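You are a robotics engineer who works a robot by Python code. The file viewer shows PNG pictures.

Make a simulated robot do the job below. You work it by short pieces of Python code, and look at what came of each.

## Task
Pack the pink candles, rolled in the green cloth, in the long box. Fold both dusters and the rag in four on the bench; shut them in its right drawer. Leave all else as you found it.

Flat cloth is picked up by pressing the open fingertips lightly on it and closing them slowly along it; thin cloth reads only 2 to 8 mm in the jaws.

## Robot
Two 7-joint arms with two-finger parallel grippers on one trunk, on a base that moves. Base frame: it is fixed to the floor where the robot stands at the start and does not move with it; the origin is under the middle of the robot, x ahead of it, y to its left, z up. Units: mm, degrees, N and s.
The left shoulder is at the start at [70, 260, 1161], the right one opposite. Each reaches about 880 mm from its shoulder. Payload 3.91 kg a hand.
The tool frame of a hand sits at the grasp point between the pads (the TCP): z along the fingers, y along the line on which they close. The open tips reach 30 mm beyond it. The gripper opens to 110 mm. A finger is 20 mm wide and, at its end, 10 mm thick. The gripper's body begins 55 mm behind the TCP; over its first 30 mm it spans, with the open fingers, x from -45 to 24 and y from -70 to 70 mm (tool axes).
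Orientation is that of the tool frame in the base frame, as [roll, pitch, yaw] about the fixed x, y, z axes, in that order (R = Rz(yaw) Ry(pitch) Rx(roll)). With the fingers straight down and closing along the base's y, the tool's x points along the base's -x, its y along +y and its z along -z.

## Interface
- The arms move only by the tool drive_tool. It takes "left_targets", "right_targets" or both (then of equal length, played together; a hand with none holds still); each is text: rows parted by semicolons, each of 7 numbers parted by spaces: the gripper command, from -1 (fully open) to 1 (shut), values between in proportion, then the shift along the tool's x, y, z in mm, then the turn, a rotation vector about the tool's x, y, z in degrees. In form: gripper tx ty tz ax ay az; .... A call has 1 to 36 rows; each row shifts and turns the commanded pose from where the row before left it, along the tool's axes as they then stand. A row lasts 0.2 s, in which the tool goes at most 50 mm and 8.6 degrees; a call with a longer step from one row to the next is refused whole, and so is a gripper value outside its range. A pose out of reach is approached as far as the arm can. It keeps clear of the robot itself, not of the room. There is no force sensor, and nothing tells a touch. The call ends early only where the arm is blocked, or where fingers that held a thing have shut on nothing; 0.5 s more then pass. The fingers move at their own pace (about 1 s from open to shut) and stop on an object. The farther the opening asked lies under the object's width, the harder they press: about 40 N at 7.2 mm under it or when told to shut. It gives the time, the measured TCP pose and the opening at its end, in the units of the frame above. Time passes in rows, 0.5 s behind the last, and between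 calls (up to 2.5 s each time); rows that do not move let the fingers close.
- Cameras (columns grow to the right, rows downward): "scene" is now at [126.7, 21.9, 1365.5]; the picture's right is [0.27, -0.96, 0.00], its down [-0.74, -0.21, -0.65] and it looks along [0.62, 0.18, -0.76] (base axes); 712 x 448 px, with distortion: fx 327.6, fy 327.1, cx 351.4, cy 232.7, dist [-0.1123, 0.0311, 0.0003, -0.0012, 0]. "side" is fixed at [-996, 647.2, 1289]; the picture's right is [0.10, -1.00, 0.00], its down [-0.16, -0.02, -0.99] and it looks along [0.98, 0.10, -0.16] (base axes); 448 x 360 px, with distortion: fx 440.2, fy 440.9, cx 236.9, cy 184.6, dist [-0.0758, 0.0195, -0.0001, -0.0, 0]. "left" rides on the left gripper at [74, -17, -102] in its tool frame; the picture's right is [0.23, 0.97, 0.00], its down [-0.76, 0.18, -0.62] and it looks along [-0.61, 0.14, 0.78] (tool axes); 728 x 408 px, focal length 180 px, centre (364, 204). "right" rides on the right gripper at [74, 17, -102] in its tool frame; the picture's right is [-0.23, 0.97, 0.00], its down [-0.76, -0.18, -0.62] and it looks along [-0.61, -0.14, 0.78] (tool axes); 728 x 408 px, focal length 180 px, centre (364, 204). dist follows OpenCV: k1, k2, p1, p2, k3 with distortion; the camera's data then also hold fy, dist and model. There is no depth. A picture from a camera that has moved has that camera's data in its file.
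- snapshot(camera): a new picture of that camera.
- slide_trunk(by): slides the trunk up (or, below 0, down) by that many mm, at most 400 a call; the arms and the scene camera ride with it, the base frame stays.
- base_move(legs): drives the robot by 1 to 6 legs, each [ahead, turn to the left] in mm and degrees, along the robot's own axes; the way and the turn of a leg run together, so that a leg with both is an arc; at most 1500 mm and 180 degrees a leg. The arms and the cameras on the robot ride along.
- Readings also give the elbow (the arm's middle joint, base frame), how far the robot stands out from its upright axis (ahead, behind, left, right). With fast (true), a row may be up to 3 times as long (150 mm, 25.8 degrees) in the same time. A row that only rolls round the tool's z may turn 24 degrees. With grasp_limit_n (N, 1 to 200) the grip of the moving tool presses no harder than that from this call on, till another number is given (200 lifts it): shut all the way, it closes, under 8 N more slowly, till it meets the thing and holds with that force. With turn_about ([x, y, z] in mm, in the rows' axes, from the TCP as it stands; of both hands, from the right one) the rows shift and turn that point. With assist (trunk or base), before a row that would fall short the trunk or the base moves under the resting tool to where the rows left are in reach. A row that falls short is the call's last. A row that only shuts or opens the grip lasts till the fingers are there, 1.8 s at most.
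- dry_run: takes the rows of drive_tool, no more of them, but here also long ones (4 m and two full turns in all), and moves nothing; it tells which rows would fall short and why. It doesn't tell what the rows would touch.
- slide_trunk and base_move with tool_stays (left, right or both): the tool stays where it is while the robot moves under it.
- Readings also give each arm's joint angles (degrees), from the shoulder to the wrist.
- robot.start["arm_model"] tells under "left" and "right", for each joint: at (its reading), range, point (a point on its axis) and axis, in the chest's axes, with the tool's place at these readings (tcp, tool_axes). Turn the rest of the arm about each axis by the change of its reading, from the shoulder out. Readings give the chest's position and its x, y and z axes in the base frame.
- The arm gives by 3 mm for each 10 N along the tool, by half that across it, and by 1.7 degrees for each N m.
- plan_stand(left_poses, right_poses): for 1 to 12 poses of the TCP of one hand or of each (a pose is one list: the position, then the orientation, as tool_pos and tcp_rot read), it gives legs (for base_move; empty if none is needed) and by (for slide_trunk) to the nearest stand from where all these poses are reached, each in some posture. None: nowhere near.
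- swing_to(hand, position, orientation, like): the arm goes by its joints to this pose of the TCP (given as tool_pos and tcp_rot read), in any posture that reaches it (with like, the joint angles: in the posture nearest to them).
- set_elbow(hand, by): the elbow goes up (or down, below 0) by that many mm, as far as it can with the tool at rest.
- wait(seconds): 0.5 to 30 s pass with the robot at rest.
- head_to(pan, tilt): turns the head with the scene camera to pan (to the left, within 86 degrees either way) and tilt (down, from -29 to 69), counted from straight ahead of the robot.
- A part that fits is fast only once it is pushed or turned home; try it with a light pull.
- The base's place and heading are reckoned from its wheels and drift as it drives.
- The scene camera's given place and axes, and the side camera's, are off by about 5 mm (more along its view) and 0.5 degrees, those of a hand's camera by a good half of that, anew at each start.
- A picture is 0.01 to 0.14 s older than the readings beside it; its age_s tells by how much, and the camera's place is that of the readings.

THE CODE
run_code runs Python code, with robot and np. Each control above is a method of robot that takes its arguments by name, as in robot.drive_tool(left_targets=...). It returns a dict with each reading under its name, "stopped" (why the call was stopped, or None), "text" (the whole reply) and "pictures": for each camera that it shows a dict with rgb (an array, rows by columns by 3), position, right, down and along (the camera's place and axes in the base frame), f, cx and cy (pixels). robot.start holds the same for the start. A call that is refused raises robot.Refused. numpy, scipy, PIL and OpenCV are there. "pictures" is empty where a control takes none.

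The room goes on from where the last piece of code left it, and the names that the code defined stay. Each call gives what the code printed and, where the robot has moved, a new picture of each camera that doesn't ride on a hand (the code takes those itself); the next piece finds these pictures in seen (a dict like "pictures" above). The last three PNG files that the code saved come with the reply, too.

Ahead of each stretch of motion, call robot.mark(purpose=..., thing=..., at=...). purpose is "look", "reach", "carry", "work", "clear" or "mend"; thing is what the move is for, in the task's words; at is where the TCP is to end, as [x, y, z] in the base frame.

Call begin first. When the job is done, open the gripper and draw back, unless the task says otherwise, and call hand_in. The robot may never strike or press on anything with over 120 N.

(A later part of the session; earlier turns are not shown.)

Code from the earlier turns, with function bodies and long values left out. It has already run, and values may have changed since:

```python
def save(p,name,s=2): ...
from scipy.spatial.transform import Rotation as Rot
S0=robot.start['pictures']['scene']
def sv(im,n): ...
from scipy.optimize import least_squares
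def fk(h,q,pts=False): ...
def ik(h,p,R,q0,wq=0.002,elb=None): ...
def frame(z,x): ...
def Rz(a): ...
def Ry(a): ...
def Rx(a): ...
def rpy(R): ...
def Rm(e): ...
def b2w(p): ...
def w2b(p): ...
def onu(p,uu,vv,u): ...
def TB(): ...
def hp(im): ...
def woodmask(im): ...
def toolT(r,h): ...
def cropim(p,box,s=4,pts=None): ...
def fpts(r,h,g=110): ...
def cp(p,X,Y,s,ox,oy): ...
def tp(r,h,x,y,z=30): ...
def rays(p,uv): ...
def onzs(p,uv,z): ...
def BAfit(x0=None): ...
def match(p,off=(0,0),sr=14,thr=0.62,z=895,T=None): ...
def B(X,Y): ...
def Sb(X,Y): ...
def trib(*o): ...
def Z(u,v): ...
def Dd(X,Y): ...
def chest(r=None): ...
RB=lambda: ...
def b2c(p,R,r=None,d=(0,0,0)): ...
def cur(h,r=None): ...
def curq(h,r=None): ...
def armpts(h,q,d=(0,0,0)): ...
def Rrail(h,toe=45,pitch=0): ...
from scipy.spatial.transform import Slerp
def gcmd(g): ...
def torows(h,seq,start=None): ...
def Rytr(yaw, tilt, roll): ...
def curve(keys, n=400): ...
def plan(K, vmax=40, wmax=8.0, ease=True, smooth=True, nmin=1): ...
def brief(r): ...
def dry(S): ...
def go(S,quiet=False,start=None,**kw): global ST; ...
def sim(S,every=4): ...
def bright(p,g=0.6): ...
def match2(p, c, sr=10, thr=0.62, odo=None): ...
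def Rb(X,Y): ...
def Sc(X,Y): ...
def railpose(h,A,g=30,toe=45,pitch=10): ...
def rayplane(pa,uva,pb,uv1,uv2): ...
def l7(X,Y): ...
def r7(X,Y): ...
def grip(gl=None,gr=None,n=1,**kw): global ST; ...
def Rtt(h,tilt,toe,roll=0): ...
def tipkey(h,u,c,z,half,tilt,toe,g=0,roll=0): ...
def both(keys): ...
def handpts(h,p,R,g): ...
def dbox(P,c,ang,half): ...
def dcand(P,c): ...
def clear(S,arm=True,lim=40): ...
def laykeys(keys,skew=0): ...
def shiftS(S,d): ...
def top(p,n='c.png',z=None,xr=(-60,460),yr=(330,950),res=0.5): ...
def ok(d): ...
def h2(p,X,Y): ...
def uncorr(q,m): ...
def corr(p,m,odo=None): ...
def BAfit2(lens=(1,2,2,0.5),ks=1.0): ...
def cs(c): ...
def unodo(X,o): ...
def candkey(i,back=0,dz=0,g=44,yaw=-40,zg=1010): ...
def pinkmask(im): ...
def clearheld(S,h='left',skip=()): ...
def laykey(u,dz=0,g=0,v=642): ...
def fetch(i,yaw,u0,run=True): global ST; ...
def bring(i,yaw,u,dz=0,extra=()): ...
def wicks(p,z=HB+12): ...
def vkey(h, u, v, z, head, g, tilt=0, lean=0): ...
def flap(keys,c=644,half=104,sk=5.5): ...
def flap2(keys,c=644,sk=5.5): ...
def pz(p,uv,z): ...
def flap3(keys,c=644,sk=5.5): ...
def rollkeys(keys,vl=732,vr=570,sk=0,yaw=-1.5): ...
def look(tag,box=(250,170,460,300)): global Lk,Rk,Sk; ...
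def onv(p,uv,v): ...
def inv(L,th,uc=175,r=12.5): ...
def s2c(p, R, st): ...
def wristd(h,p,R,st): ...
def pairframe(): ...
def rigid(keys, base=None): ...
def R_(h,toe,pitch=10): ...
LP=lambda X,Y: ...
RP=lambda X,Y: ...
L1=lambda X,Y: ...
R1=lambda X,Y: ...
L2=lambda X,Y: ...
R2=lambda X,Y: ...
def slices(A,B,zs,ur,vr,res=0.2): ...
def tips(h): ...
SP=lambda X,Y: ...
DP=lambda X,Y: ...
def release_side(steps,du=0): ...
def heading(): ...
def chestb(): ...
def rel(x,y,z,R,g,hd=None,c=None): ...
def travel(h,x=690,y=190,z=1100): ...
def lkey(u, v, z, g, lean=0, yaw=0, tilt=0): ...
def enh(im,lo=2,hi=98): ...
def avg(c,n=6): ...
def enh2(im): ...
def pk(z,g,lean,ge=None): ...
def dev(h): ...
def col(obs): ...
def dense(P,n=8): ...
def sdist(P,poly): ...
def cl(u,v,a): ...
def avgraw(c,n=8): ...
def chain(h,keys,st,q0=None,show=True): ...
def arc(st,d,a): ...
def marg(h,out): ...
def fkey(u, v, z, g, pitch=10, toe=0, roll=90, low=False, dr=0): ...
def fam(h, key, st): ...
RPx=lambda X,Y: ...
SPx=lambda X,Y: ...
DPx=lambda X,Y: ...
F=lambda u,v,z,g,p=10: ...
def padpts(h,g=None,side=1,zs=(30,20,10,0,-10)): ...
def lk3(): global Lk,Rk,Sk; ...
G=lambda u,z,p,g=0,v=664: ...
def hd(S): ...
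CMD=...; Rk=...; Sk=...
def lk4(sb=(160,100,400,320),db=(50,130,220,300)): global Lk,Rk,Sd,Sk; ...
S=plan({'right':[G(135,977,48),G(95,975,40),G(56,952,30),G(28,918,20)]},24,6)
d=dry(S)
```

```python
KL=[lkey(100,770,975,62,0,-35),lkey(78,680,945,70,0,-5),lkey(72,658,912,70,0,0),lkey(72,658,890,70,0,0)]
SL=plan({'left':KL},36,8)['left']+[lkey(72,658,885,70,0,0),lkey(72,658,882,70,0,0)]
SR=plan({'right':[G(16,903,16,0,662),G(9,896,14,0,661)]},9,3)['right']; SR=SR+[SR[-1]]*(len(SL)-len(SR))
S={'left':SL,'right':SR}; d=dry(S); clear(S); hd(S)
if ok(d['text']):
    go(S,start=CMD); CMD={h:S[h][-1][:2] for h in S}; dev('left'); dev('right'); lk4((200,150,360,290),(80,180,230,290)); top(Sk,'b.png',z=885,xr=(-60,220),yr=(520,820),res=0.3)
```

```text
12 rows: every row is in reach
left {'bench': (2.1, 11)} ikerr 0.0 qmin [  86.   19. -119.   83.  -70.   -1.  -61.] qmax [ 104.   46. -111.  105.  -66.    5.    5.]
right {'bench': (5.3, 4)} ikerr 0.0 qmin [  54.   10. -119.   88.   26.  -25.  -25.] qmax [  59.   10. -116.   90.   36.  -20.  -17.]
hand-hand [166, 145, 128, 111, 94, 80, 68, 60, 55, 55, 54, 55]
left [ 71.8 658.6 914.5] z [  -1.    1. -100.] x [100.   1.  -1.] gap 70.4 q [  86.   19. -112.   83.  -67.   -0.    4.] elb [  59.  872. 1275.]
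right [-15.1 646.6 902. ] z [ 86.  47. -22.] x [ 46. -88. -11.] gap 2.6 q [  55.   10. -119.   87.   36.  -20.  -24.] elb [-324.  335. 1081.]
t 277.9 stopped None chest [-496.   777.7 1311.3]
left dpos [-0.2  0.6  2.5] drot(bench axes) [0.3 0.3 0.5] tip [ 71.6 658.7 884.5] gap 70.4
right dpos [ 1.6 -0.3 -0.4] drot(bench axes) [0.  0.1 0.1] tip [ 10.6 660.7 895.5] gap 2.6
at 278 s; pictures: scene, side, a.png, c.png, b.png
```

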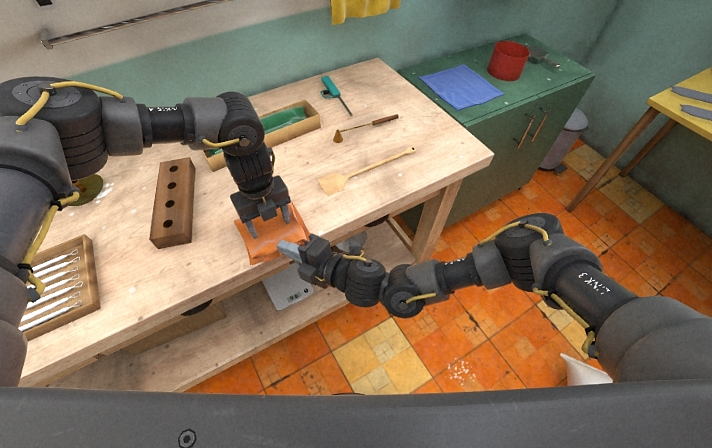

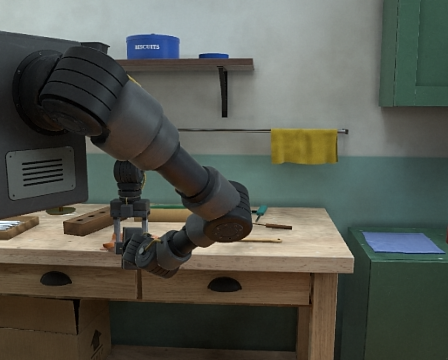

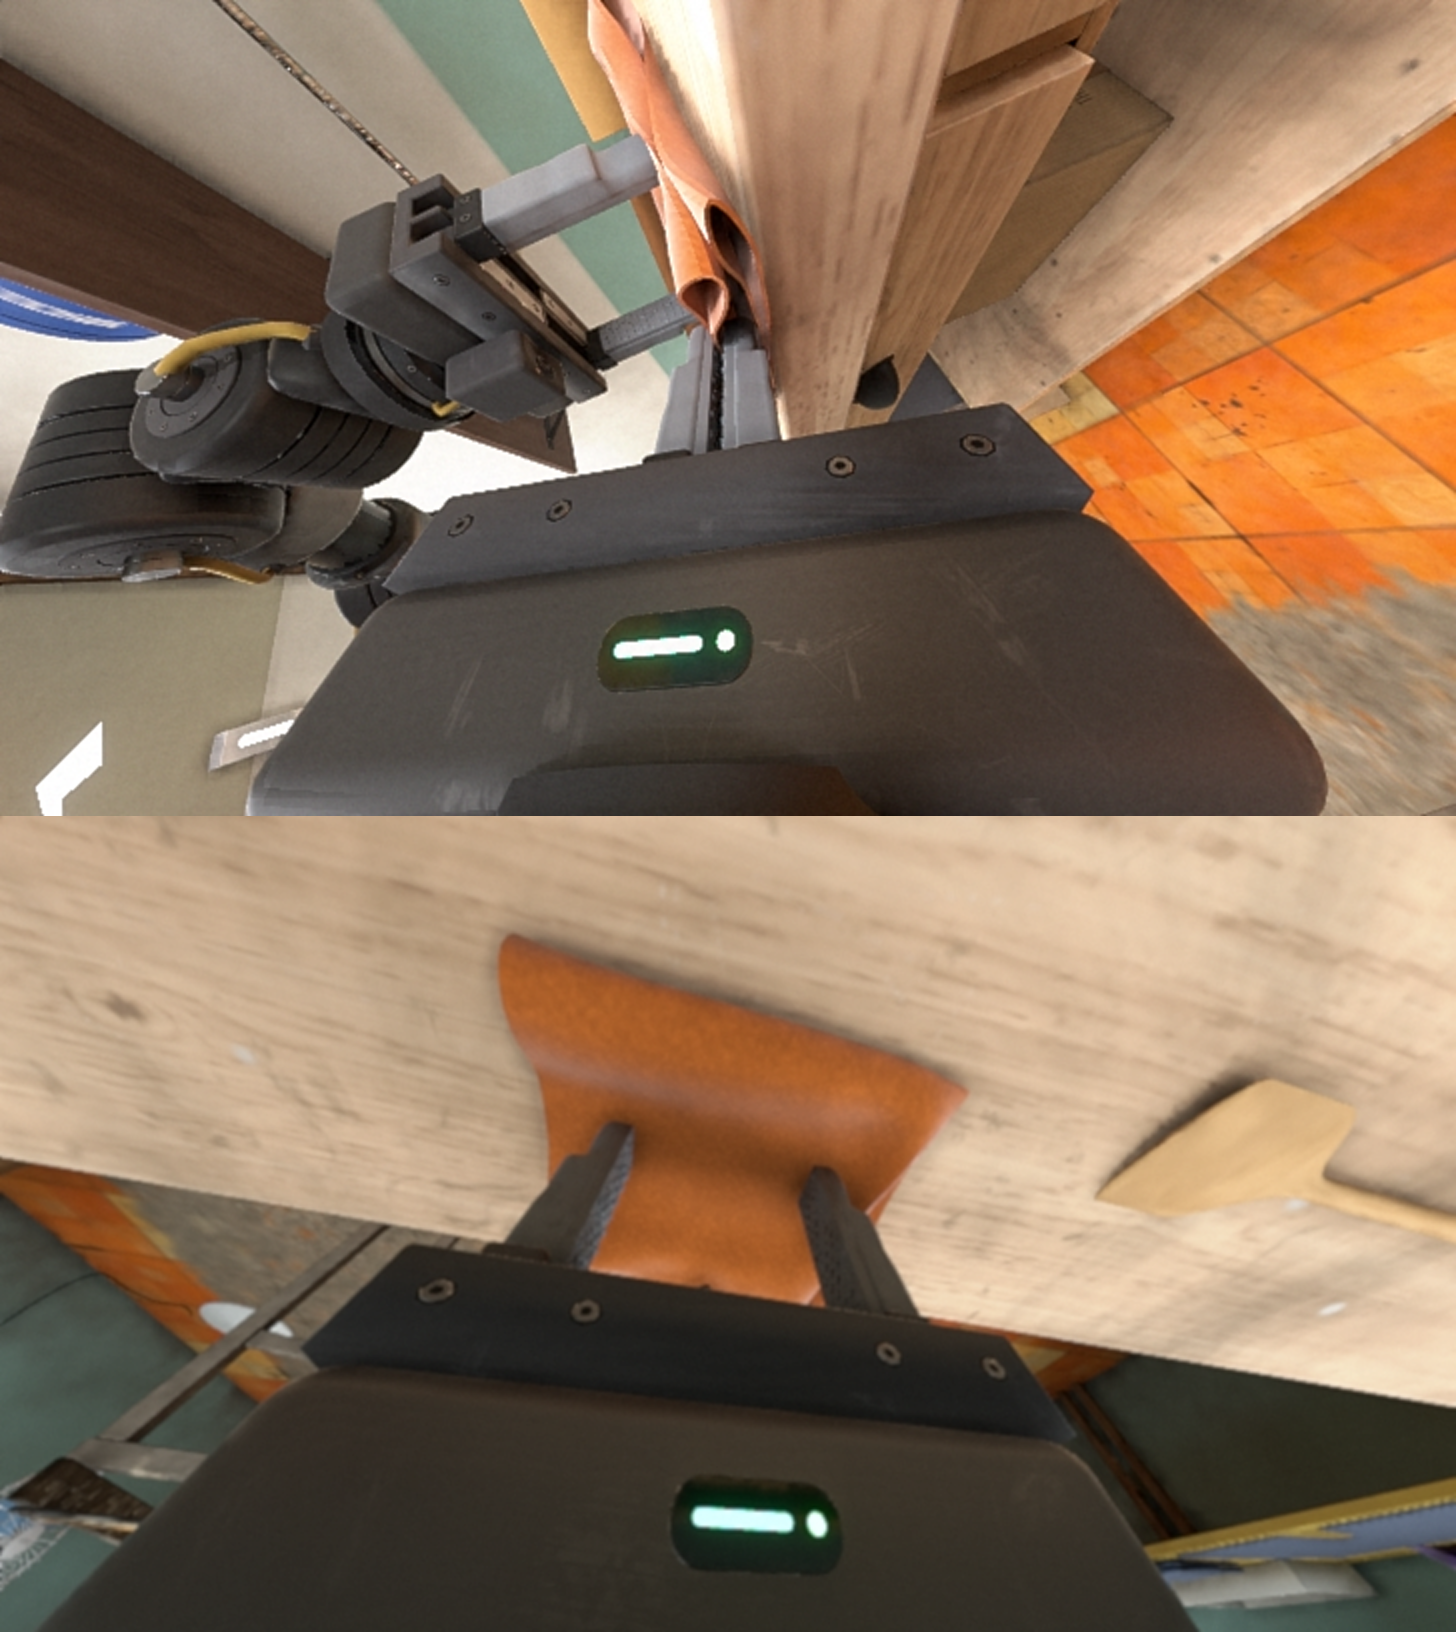

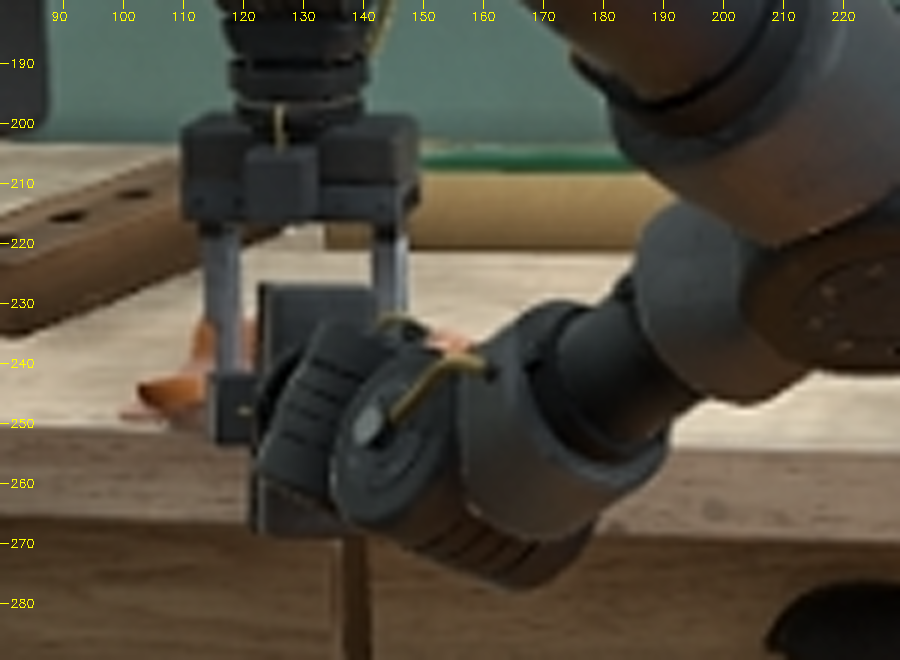

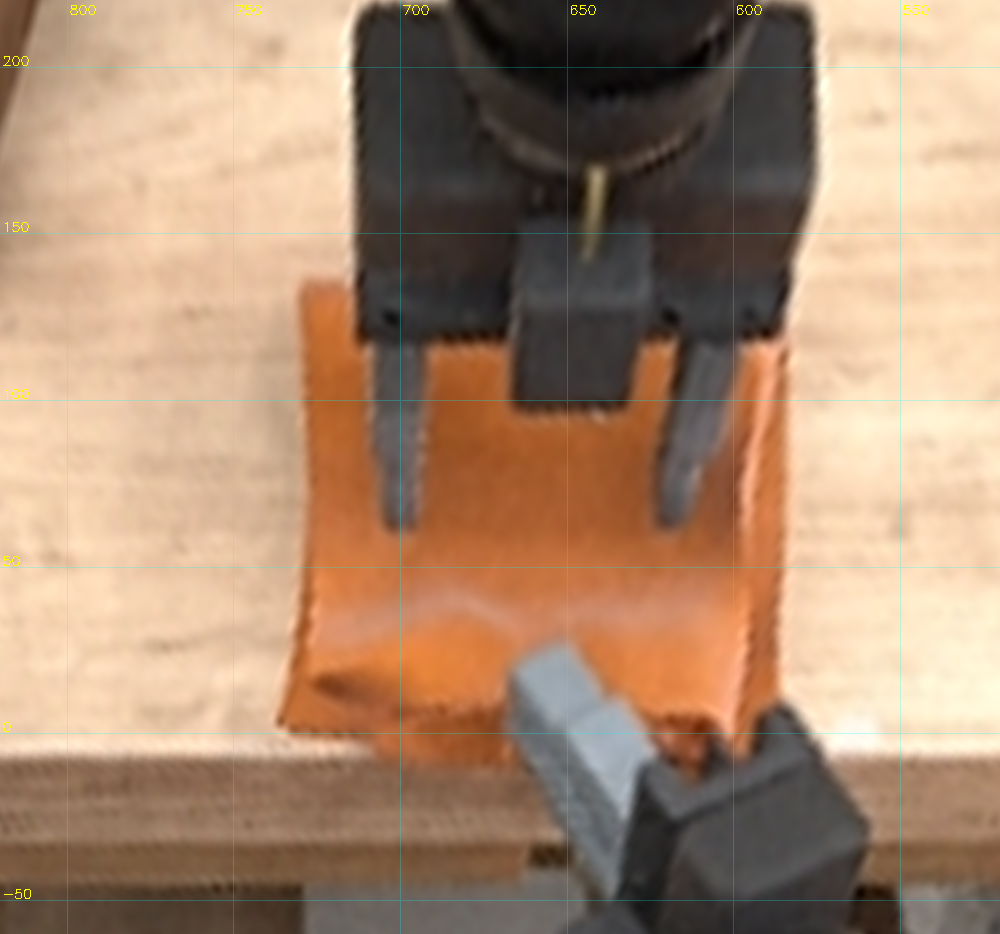

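```python
Fq=lambda u,z,g,p=14,v=661: fkey(u,v,z,g,p,28,90,True)
S={'right':[G(5,895.5,14,0,661),G(3,895,14,0,661),Fq(3,894,9),Fq(3,894,16),Fq(0,894.5,20),Fq(-10,896,22,14,658),Fq(-28,898,24,14,650),Fq(-48,900,28,14,640),Fq(-58,901,30,14,635)]}
d=dry(S)
if ok(d['text']):
    robot.mark(purpose='clear',thing='orange duster',at=b2w([-80,620,920]).tolist())
    go(S,start=CMD); CMD['right']=S['right'][-1][:2]; lk4((200,150,360,290),(80,180,230,290)); top(Sk,'b.png',z=885,xr=(-60,220),yr=(520,820),res=0.3); sv(cropim(Rk,(250,30,480,230),5),'a.png')
```

```text
9 rows: every row is in reach
left [ 71.8 658.6 914.6] z [  -1.    1. -100.] x [100.   1.  -1.] gap 70.4 q [  86.   19. -112.   83.  -67.   -0.    4.] elb [  59.  871. 1275.]
right [-78.5 620.3 921.1] z [ 86.  47. -22.] x [ 45. -88. -11.] gap 30.8 q [  55.   19. -122.  102.   42.  -24.  -33.] elb [-360.  290. 1086.]
t 280.3 stopped None chest [-495.8  777.5 1311.6]
at 280 s; pictures: scene, side, c.png, b.png, a.png
```

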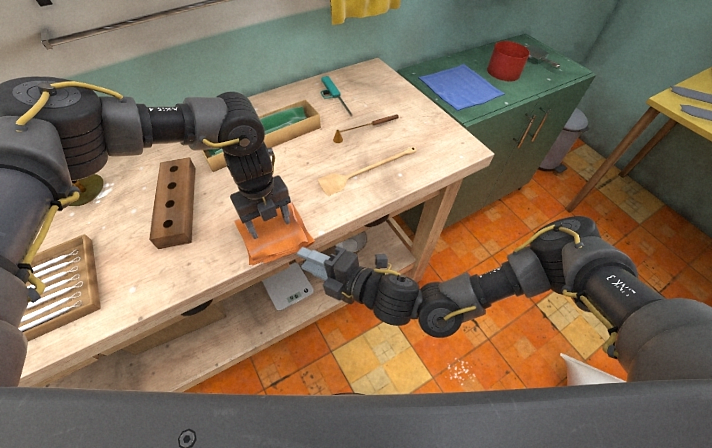

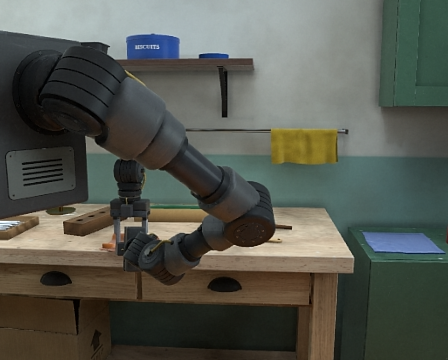

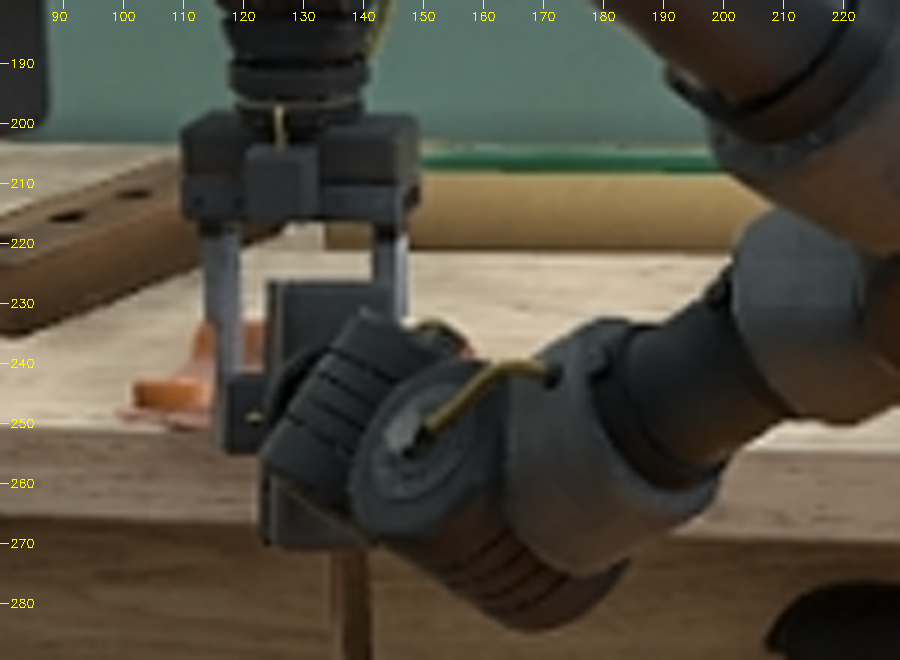

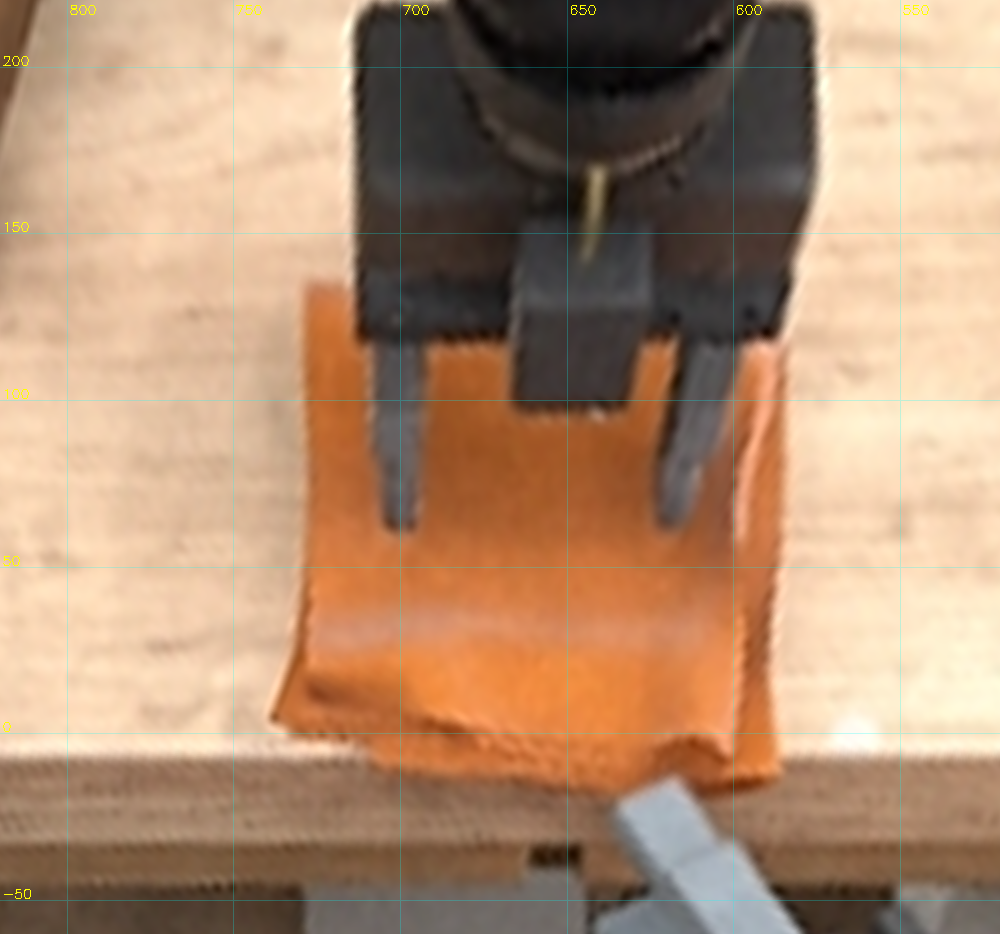

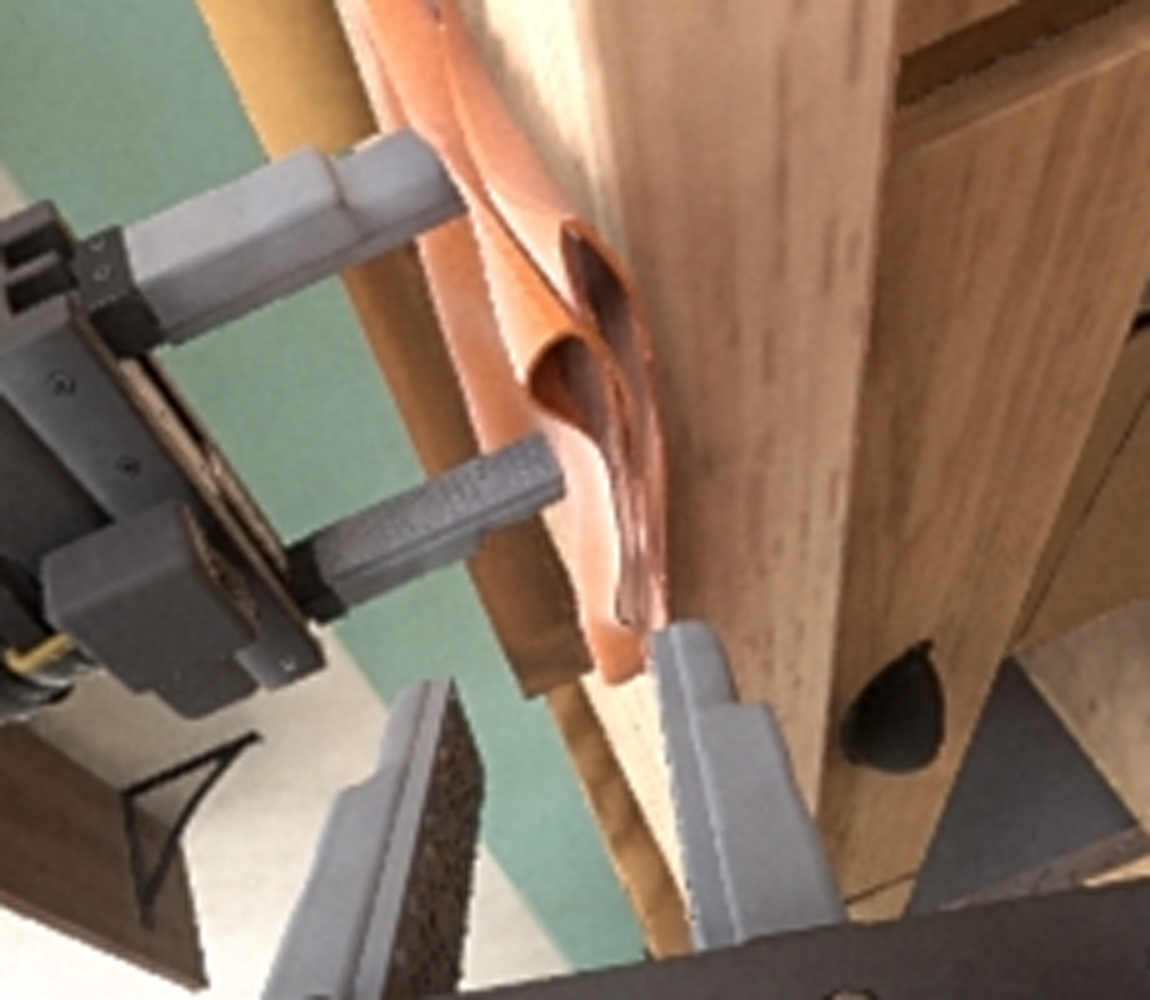

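```python
robot.mark(purpose='work',thing='orange duster (set at the bench edge)',at=b2w([55,658,914]).tolist())
S={'left':[lkey(u,658,882,70,0,0) for u in (68,61,56,55)]+[lkey(55,658,890,70),lkey(55,658,912,70)]}
go(S,start=CMD,quiet=True)
Sk=avg('scene',2); top(Sk,'b.png',z=885,xr=(-60,220),yr=(520,820),res=0.3); Rk=avg('right',2); sv(cropim(Rk,(250,30,480,230),5),'a.png'); Lk=avg('left',2); save(Lk,'c.png',2)
```

```text
at 282 s; pictures: scene, side, b.png, a.png, c.png
```

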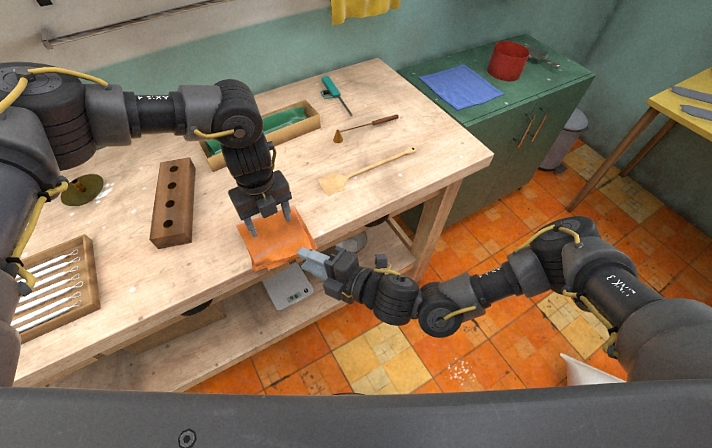

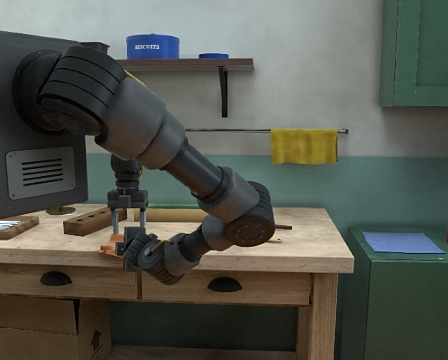

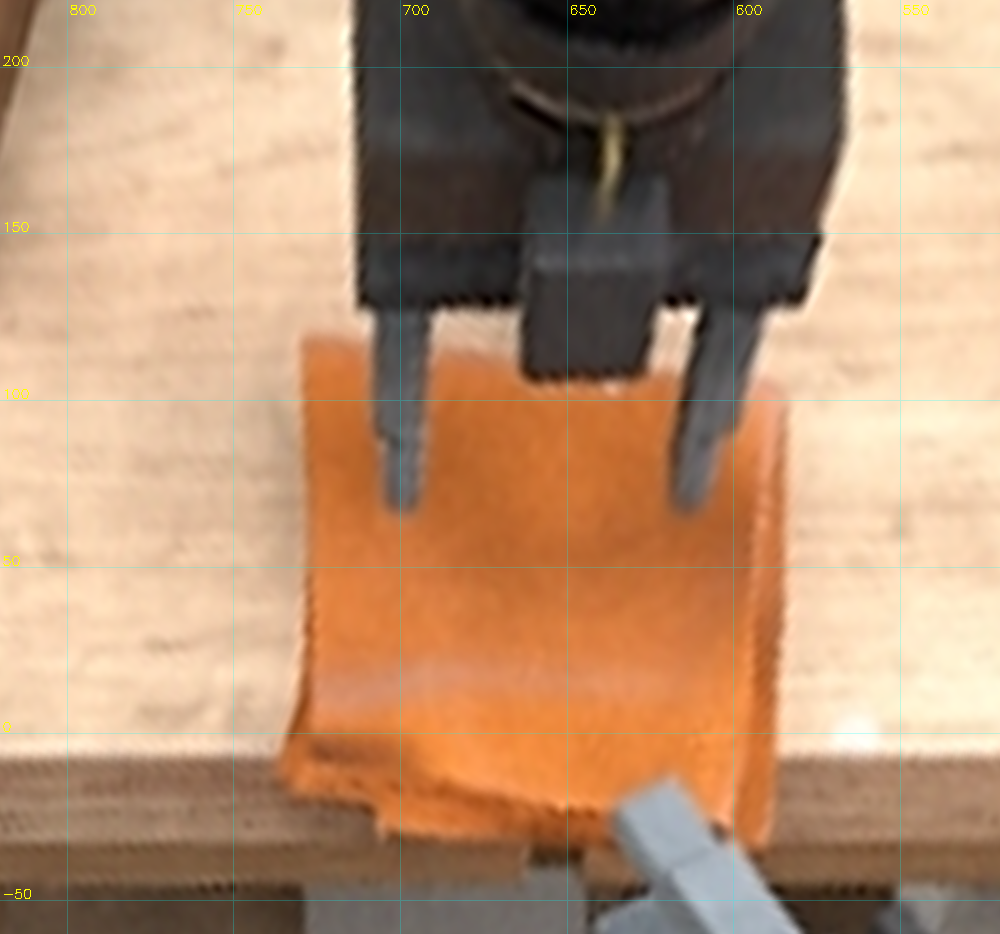

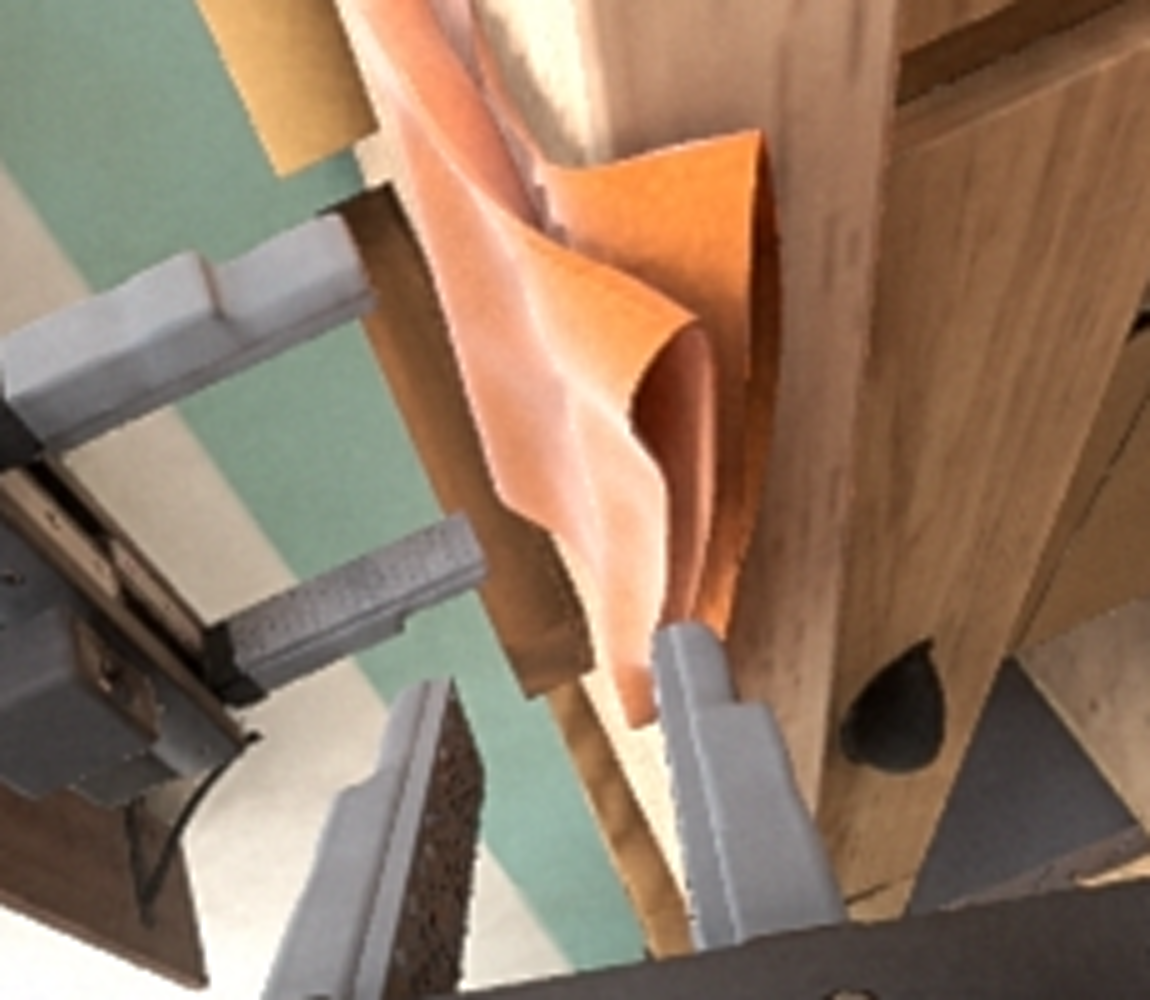

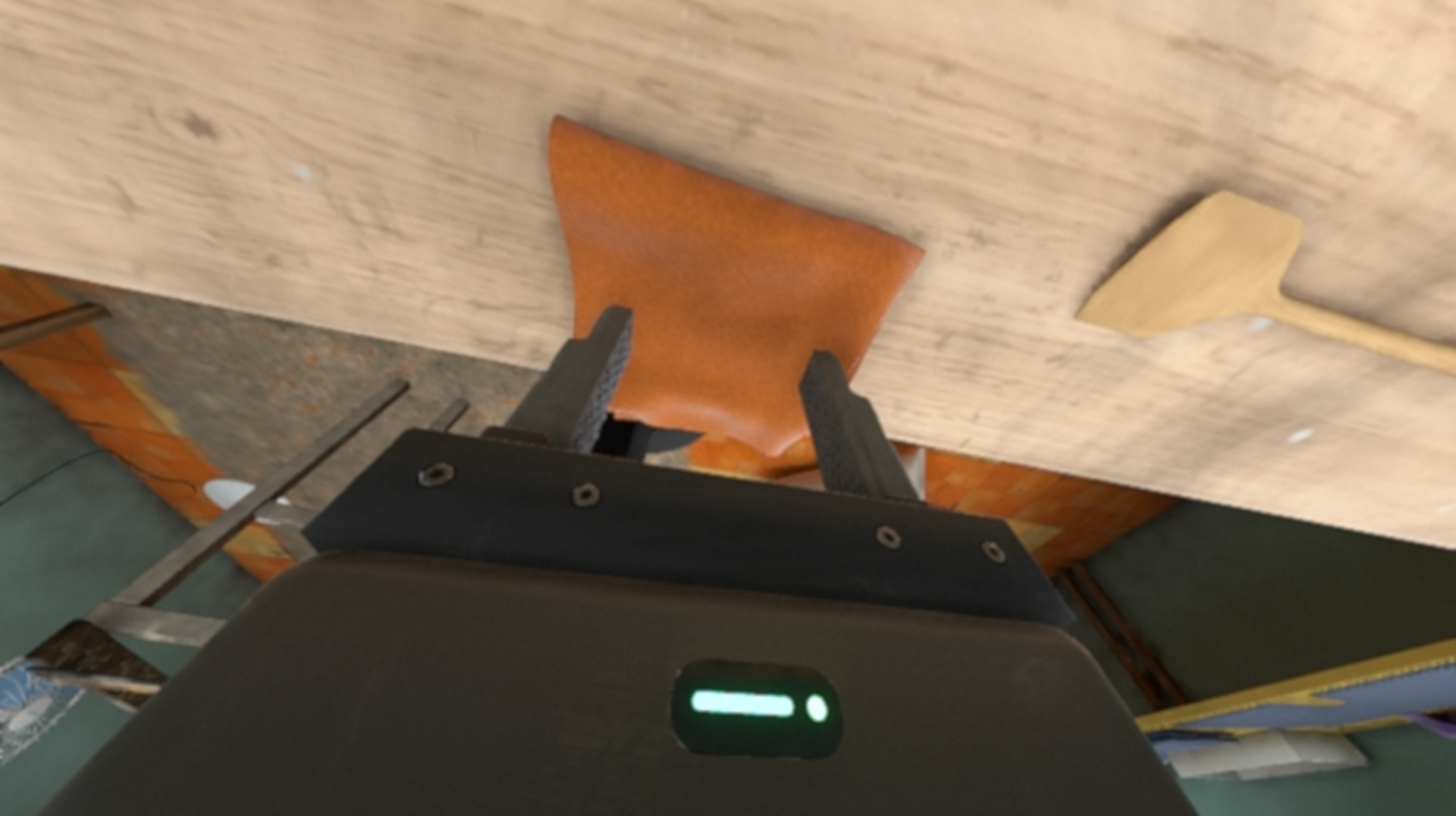

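```python
def legs_end(st,legs):
    for d,a in legs: st=arc(st,d,a)
    return st
def legs_path(st,legs,n=12):
    out=[]
    for d,a in legs:
        out+=[arc(st,d*t,a*t) for t in np.linspace(0,1,n)[1:]]; st=out[-1]
    return np.array(out)
st0=(*chestb(),heading()); tgt=(-264,-15,0)
def mk(x): return [[abs(x[0])*np.pi/180*80,x[0]],[x[1],0],[abs(x[2])*np.pi/180*80,x[2]]]
def res(x):
    e=legs_end(st0,mk(x)); return [e[0]-tgt[0],e[1]-tgt[1],(e[3]-tgt[2])*10]
sol=least_squares(res,[-45,700,75]); LEGS=np.round(mk(sol.x),1).tolist(); print(LEGS,np.round(legs_end(st0,LEGS)))
PP=legs_path(st0,LEGS); print(PP[::3][:,[0,1,3]].round().tolist())
tl,tr=travel('left'),travel('right')
K={'left':[lkey(62,662,960,55,0,-5,12),(np.array([125,635,1050.]),Slerp([0,1],Rot.from_matrix([lkey(0,0,0,0)[1],tl[1]]))(0.55).as_matrix(),40),tl],
   'right':[fkey(-55,590,945,30,14,26,82),fkey(-10,420,1050,30,12,20,40),tr]}
S=plan(K,45,8.3); d=dry(S); clear(S); hd(S)
```

```text
[[70.7, -50.6], [679.8, 0.0], [112.2, 80.3]] [-264.  -15. 1312.   -0.]
[[-491.0, 774.0, -34.0], [-476.0, 762.0, -48.0], [-465.0, 746.0, -62.0], [-458.0, 728.0, -76.0], [-436.0, 600.0, -80.0], [-405.0, 417.0, -80.0], [-374.0, 234.0, -80.0], [-343.0, 52.0, -80.0], [-332.0, 23.0, -58.0], [-311.0, 1.0, -37.0], [-284.0, -12.0, -15.0]]
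14 rows: every row is in reach
left {} ikerr 0.0 qmin [  80.   20. -112.   93.  -72.  -35.  -97.] qmax [  97.   47. -110.  113.   18.   -4.   16.]
right {} ikerr 0.0 qmin [  56.   20. -135.   92.   31.  -25.  -88.] qmax [  93.   41. -123.  113.   42.   -8.  -36.]
hand-hand [82, 79, 84, 97, 119, 146, 176, 204, 225, 244, 261, 278, 294, 301]
at 282 s; pictures: scene, side
```

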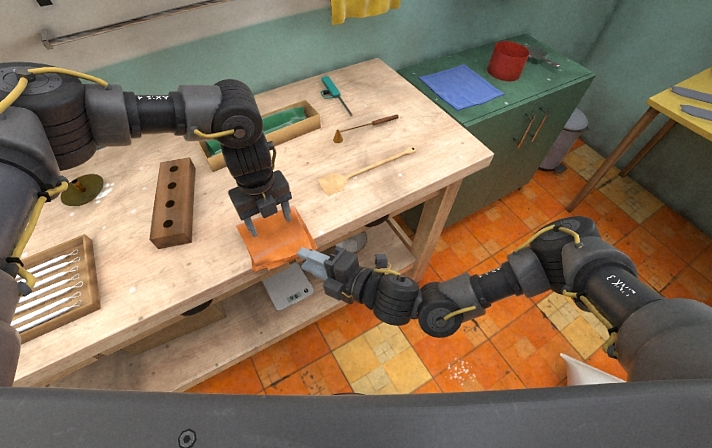

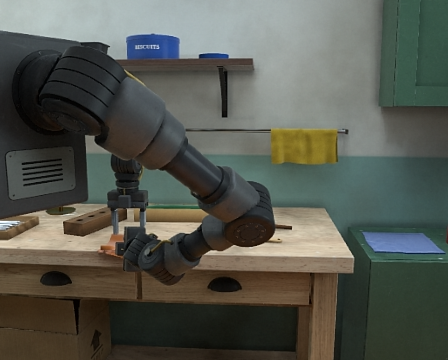

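```python
save(S0,'a.png',2); save(Sk,'b.png',2)
for z in (700,760,850): print(z,pz(Sk,(648,101),z),pz(Sk,(711,67),z),pz(Sk,(711,140),z))
print(pz(Sk,(567,211),0),pz(Sk,(550,168),0),pz(Sk,(535,178),0),pz(Sk,(415,242),0),pz(Sk,(411,283),0))
# where the hands and elbows will be
for st in PP[[12,18,22,25,28]]:
    pts=[Rz(st[3])@np.array([x,y,0])+[st[0],st[1],z] for x,y,z in [(730,150,1100),(730,-150,1100),(450,-420,1130),(280,-600,1250)]]
    print(np.round(st[[0,1,3]]),np.round(pts).tolist())
```

```text
700 [   12. -1146.   700.] [   23. -1791.   700.] [ -289. -1126.   700.]
760 [  -18. -1009.   760.] [   -8. -1606.   760.] [-297. -990.  760.]
850 [ -63. -803.  850.] [  -54. -1329.   850.] [-309. -786.  850.]
[  -57. -1027.     0.] [  249. -1230.     0.] [  238. -1058.     0.] [242. -69.   0.] [53. 95.  0.]
[-436.  600.  -80.] [[-166.0, -95.0, 1100.0], [-461.0, -145.0, 1100.0], [-775.0, 86.0, 1130.0], [-981.0, 223.0, 1250.0]]
[-374.  234.  -80.] [[-103.0, -460.0, 1100.0], [-399.0, -510.0, 1100.0], [-712.0, -280.0, 1130.0], [-918.0, -143.0, 1250.0]]
[-340.   42.  -73.] [[16.0, -613.0, 1100.0], [-271.0, -700.0, 1100.0], [-611.0, -511.0, 1130.0], [-832.0, -401.0, 1250.0]]
[-326.   15.  -51.] [[249.0, -459.0, 1100.0], [15.0, -648.0, 1100.0], [-371.0, -599.0, 1130.0], [-617.0, -580.0, 1250.0]]
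[-303.   -5.  -29.] [[407.0, -230.0, 1100.0], [261.0, -492.0, 1100.0], [-115.0, -591.0, 1130.0], [-351.0, -665.0, 1250.0]]
at 282 s; pictures: a.png, b.png
```

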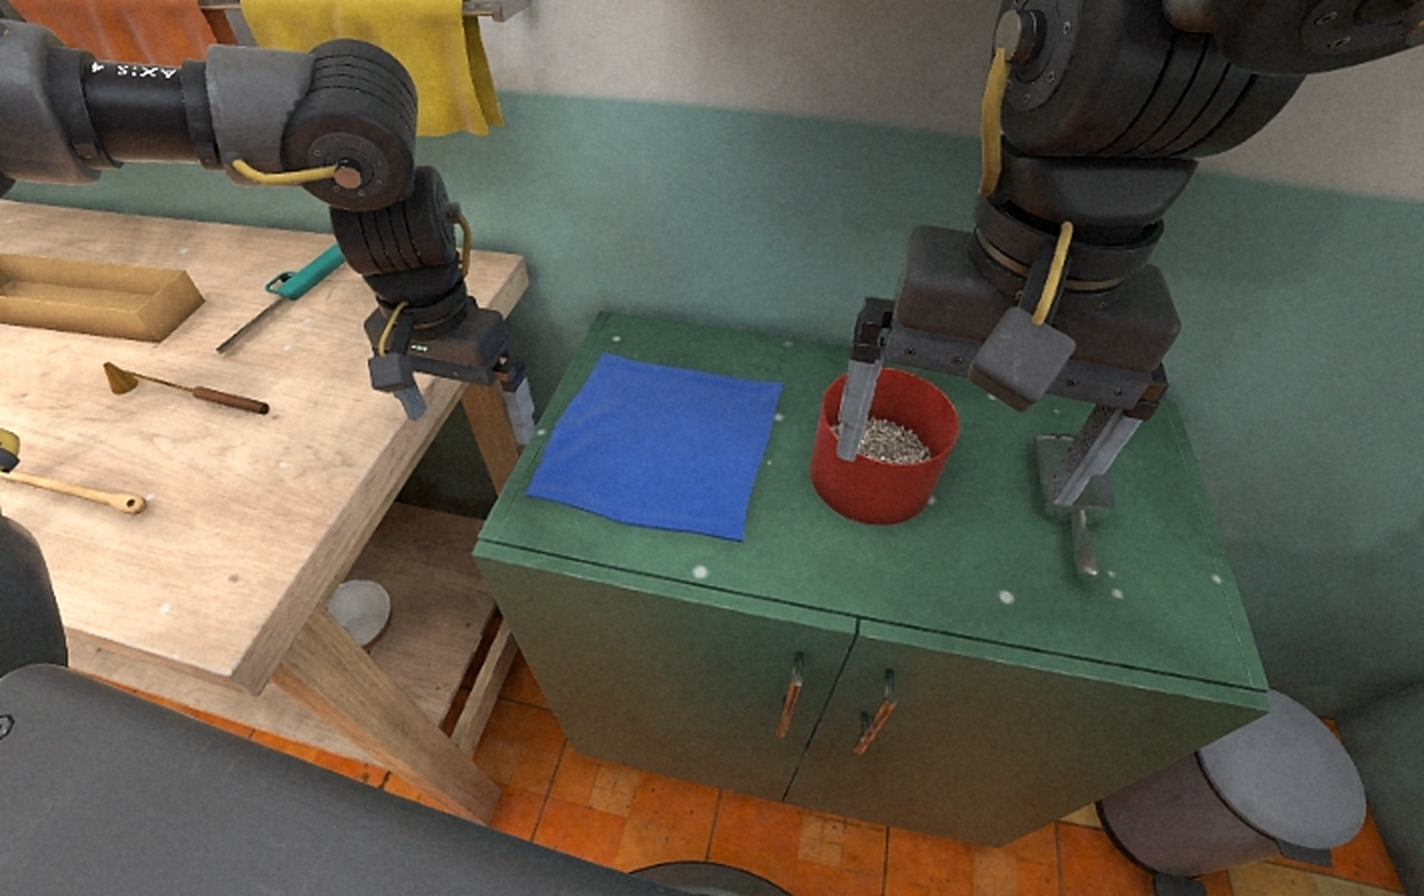

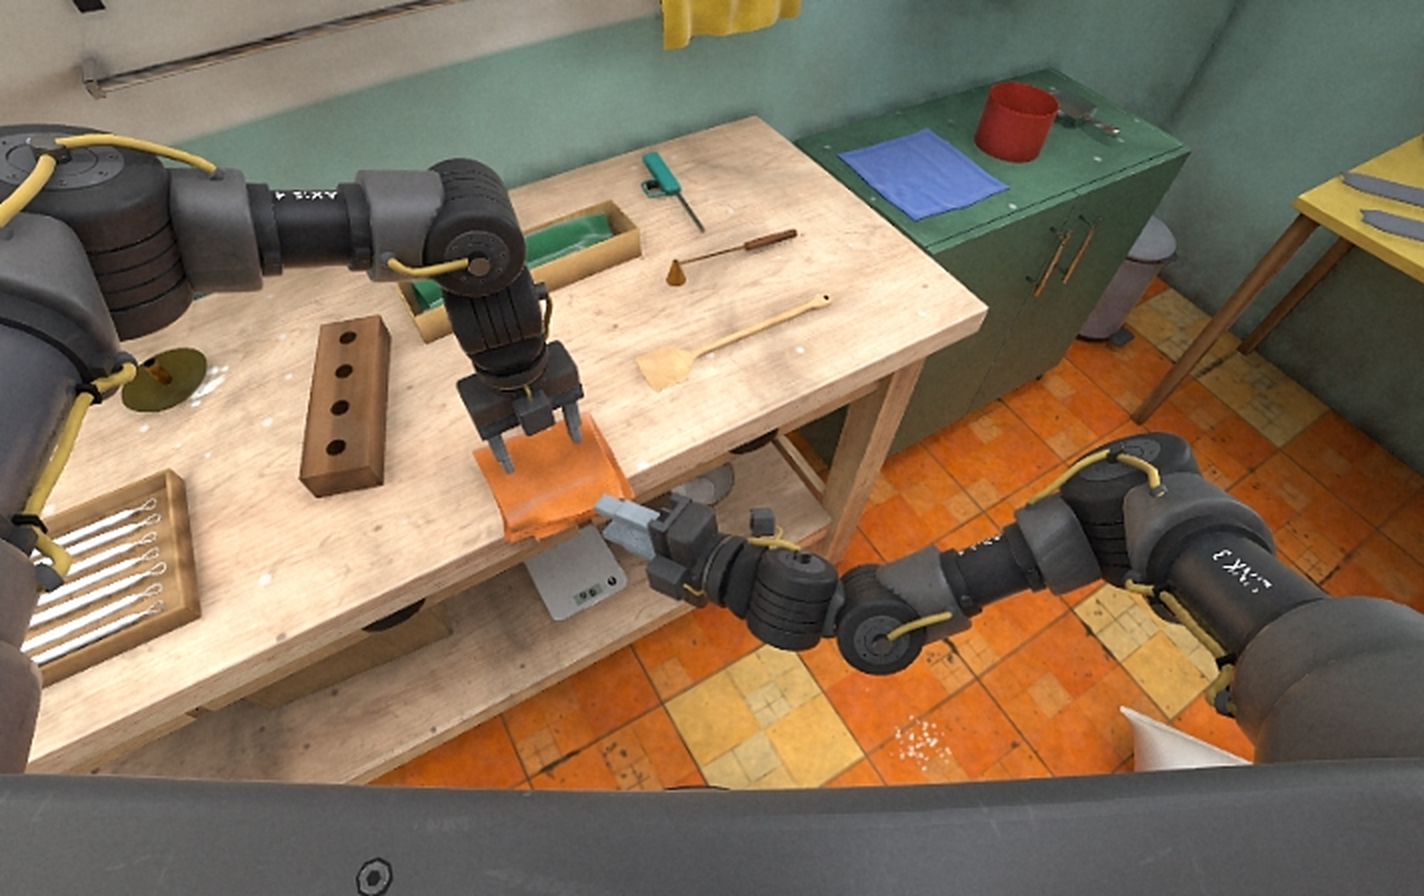

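```python
robot.mark(purpose='reach',thing='yellow duster',at=b2w([470,290,1100]).tolist())
go(S,start={'left':lkey(55,658,912,70)[:2],'right':CMD['right']})
So=avg('scene',3); top(So,'b.png',z=885,xr=(-60,220),yr=(520,820),res=0.3)
ST=robot.base_move(legs=LEGS); brief(ST); print(heading())
Sk=avg('scene',2); save(Sk,'a.png',2)
```

```text
left [ 198.1  601.6 1101.8] z [ 30. -94. -18.] x [  6. -17.  98.] gap 31.0 q [  82.   46. -112.   94.   18.   -5.  -96.] elb [  61. 1051. 1259.]
right [  10.3  271.6 1099.2] z [ 96.  23. -18.] x [17.  4. 98.] gap 30.8 q [  87.   44. -122.   93.   25.   -6.  -93.] elb [-432.  162. 1279.]
t 285.9 stopped None chest [-495.8  777.5 1310.8]
left [ 412.   141.5 1102. ] z [ 70. -69. -18.] x [ 13. -12.  98.] gap 31.0 q [  82.   46. -112.   94.   18.   -5.  -96.] elb [  80.  475. 1258.]
right [ 400.7 -238.  1098.9] z [ 74.  65. -18.] x [13. 11. 98.] gap 30.8 q [  87.   44. -122.   93.   24.   -6.  -93.] elb [  60. -541. 1278.]
t 296.1 stopped None chest [-283.7  -27.3 1310.8]
-1.8242483685094557
at 296 s; pictures: scene, side, b.png, a.png
```

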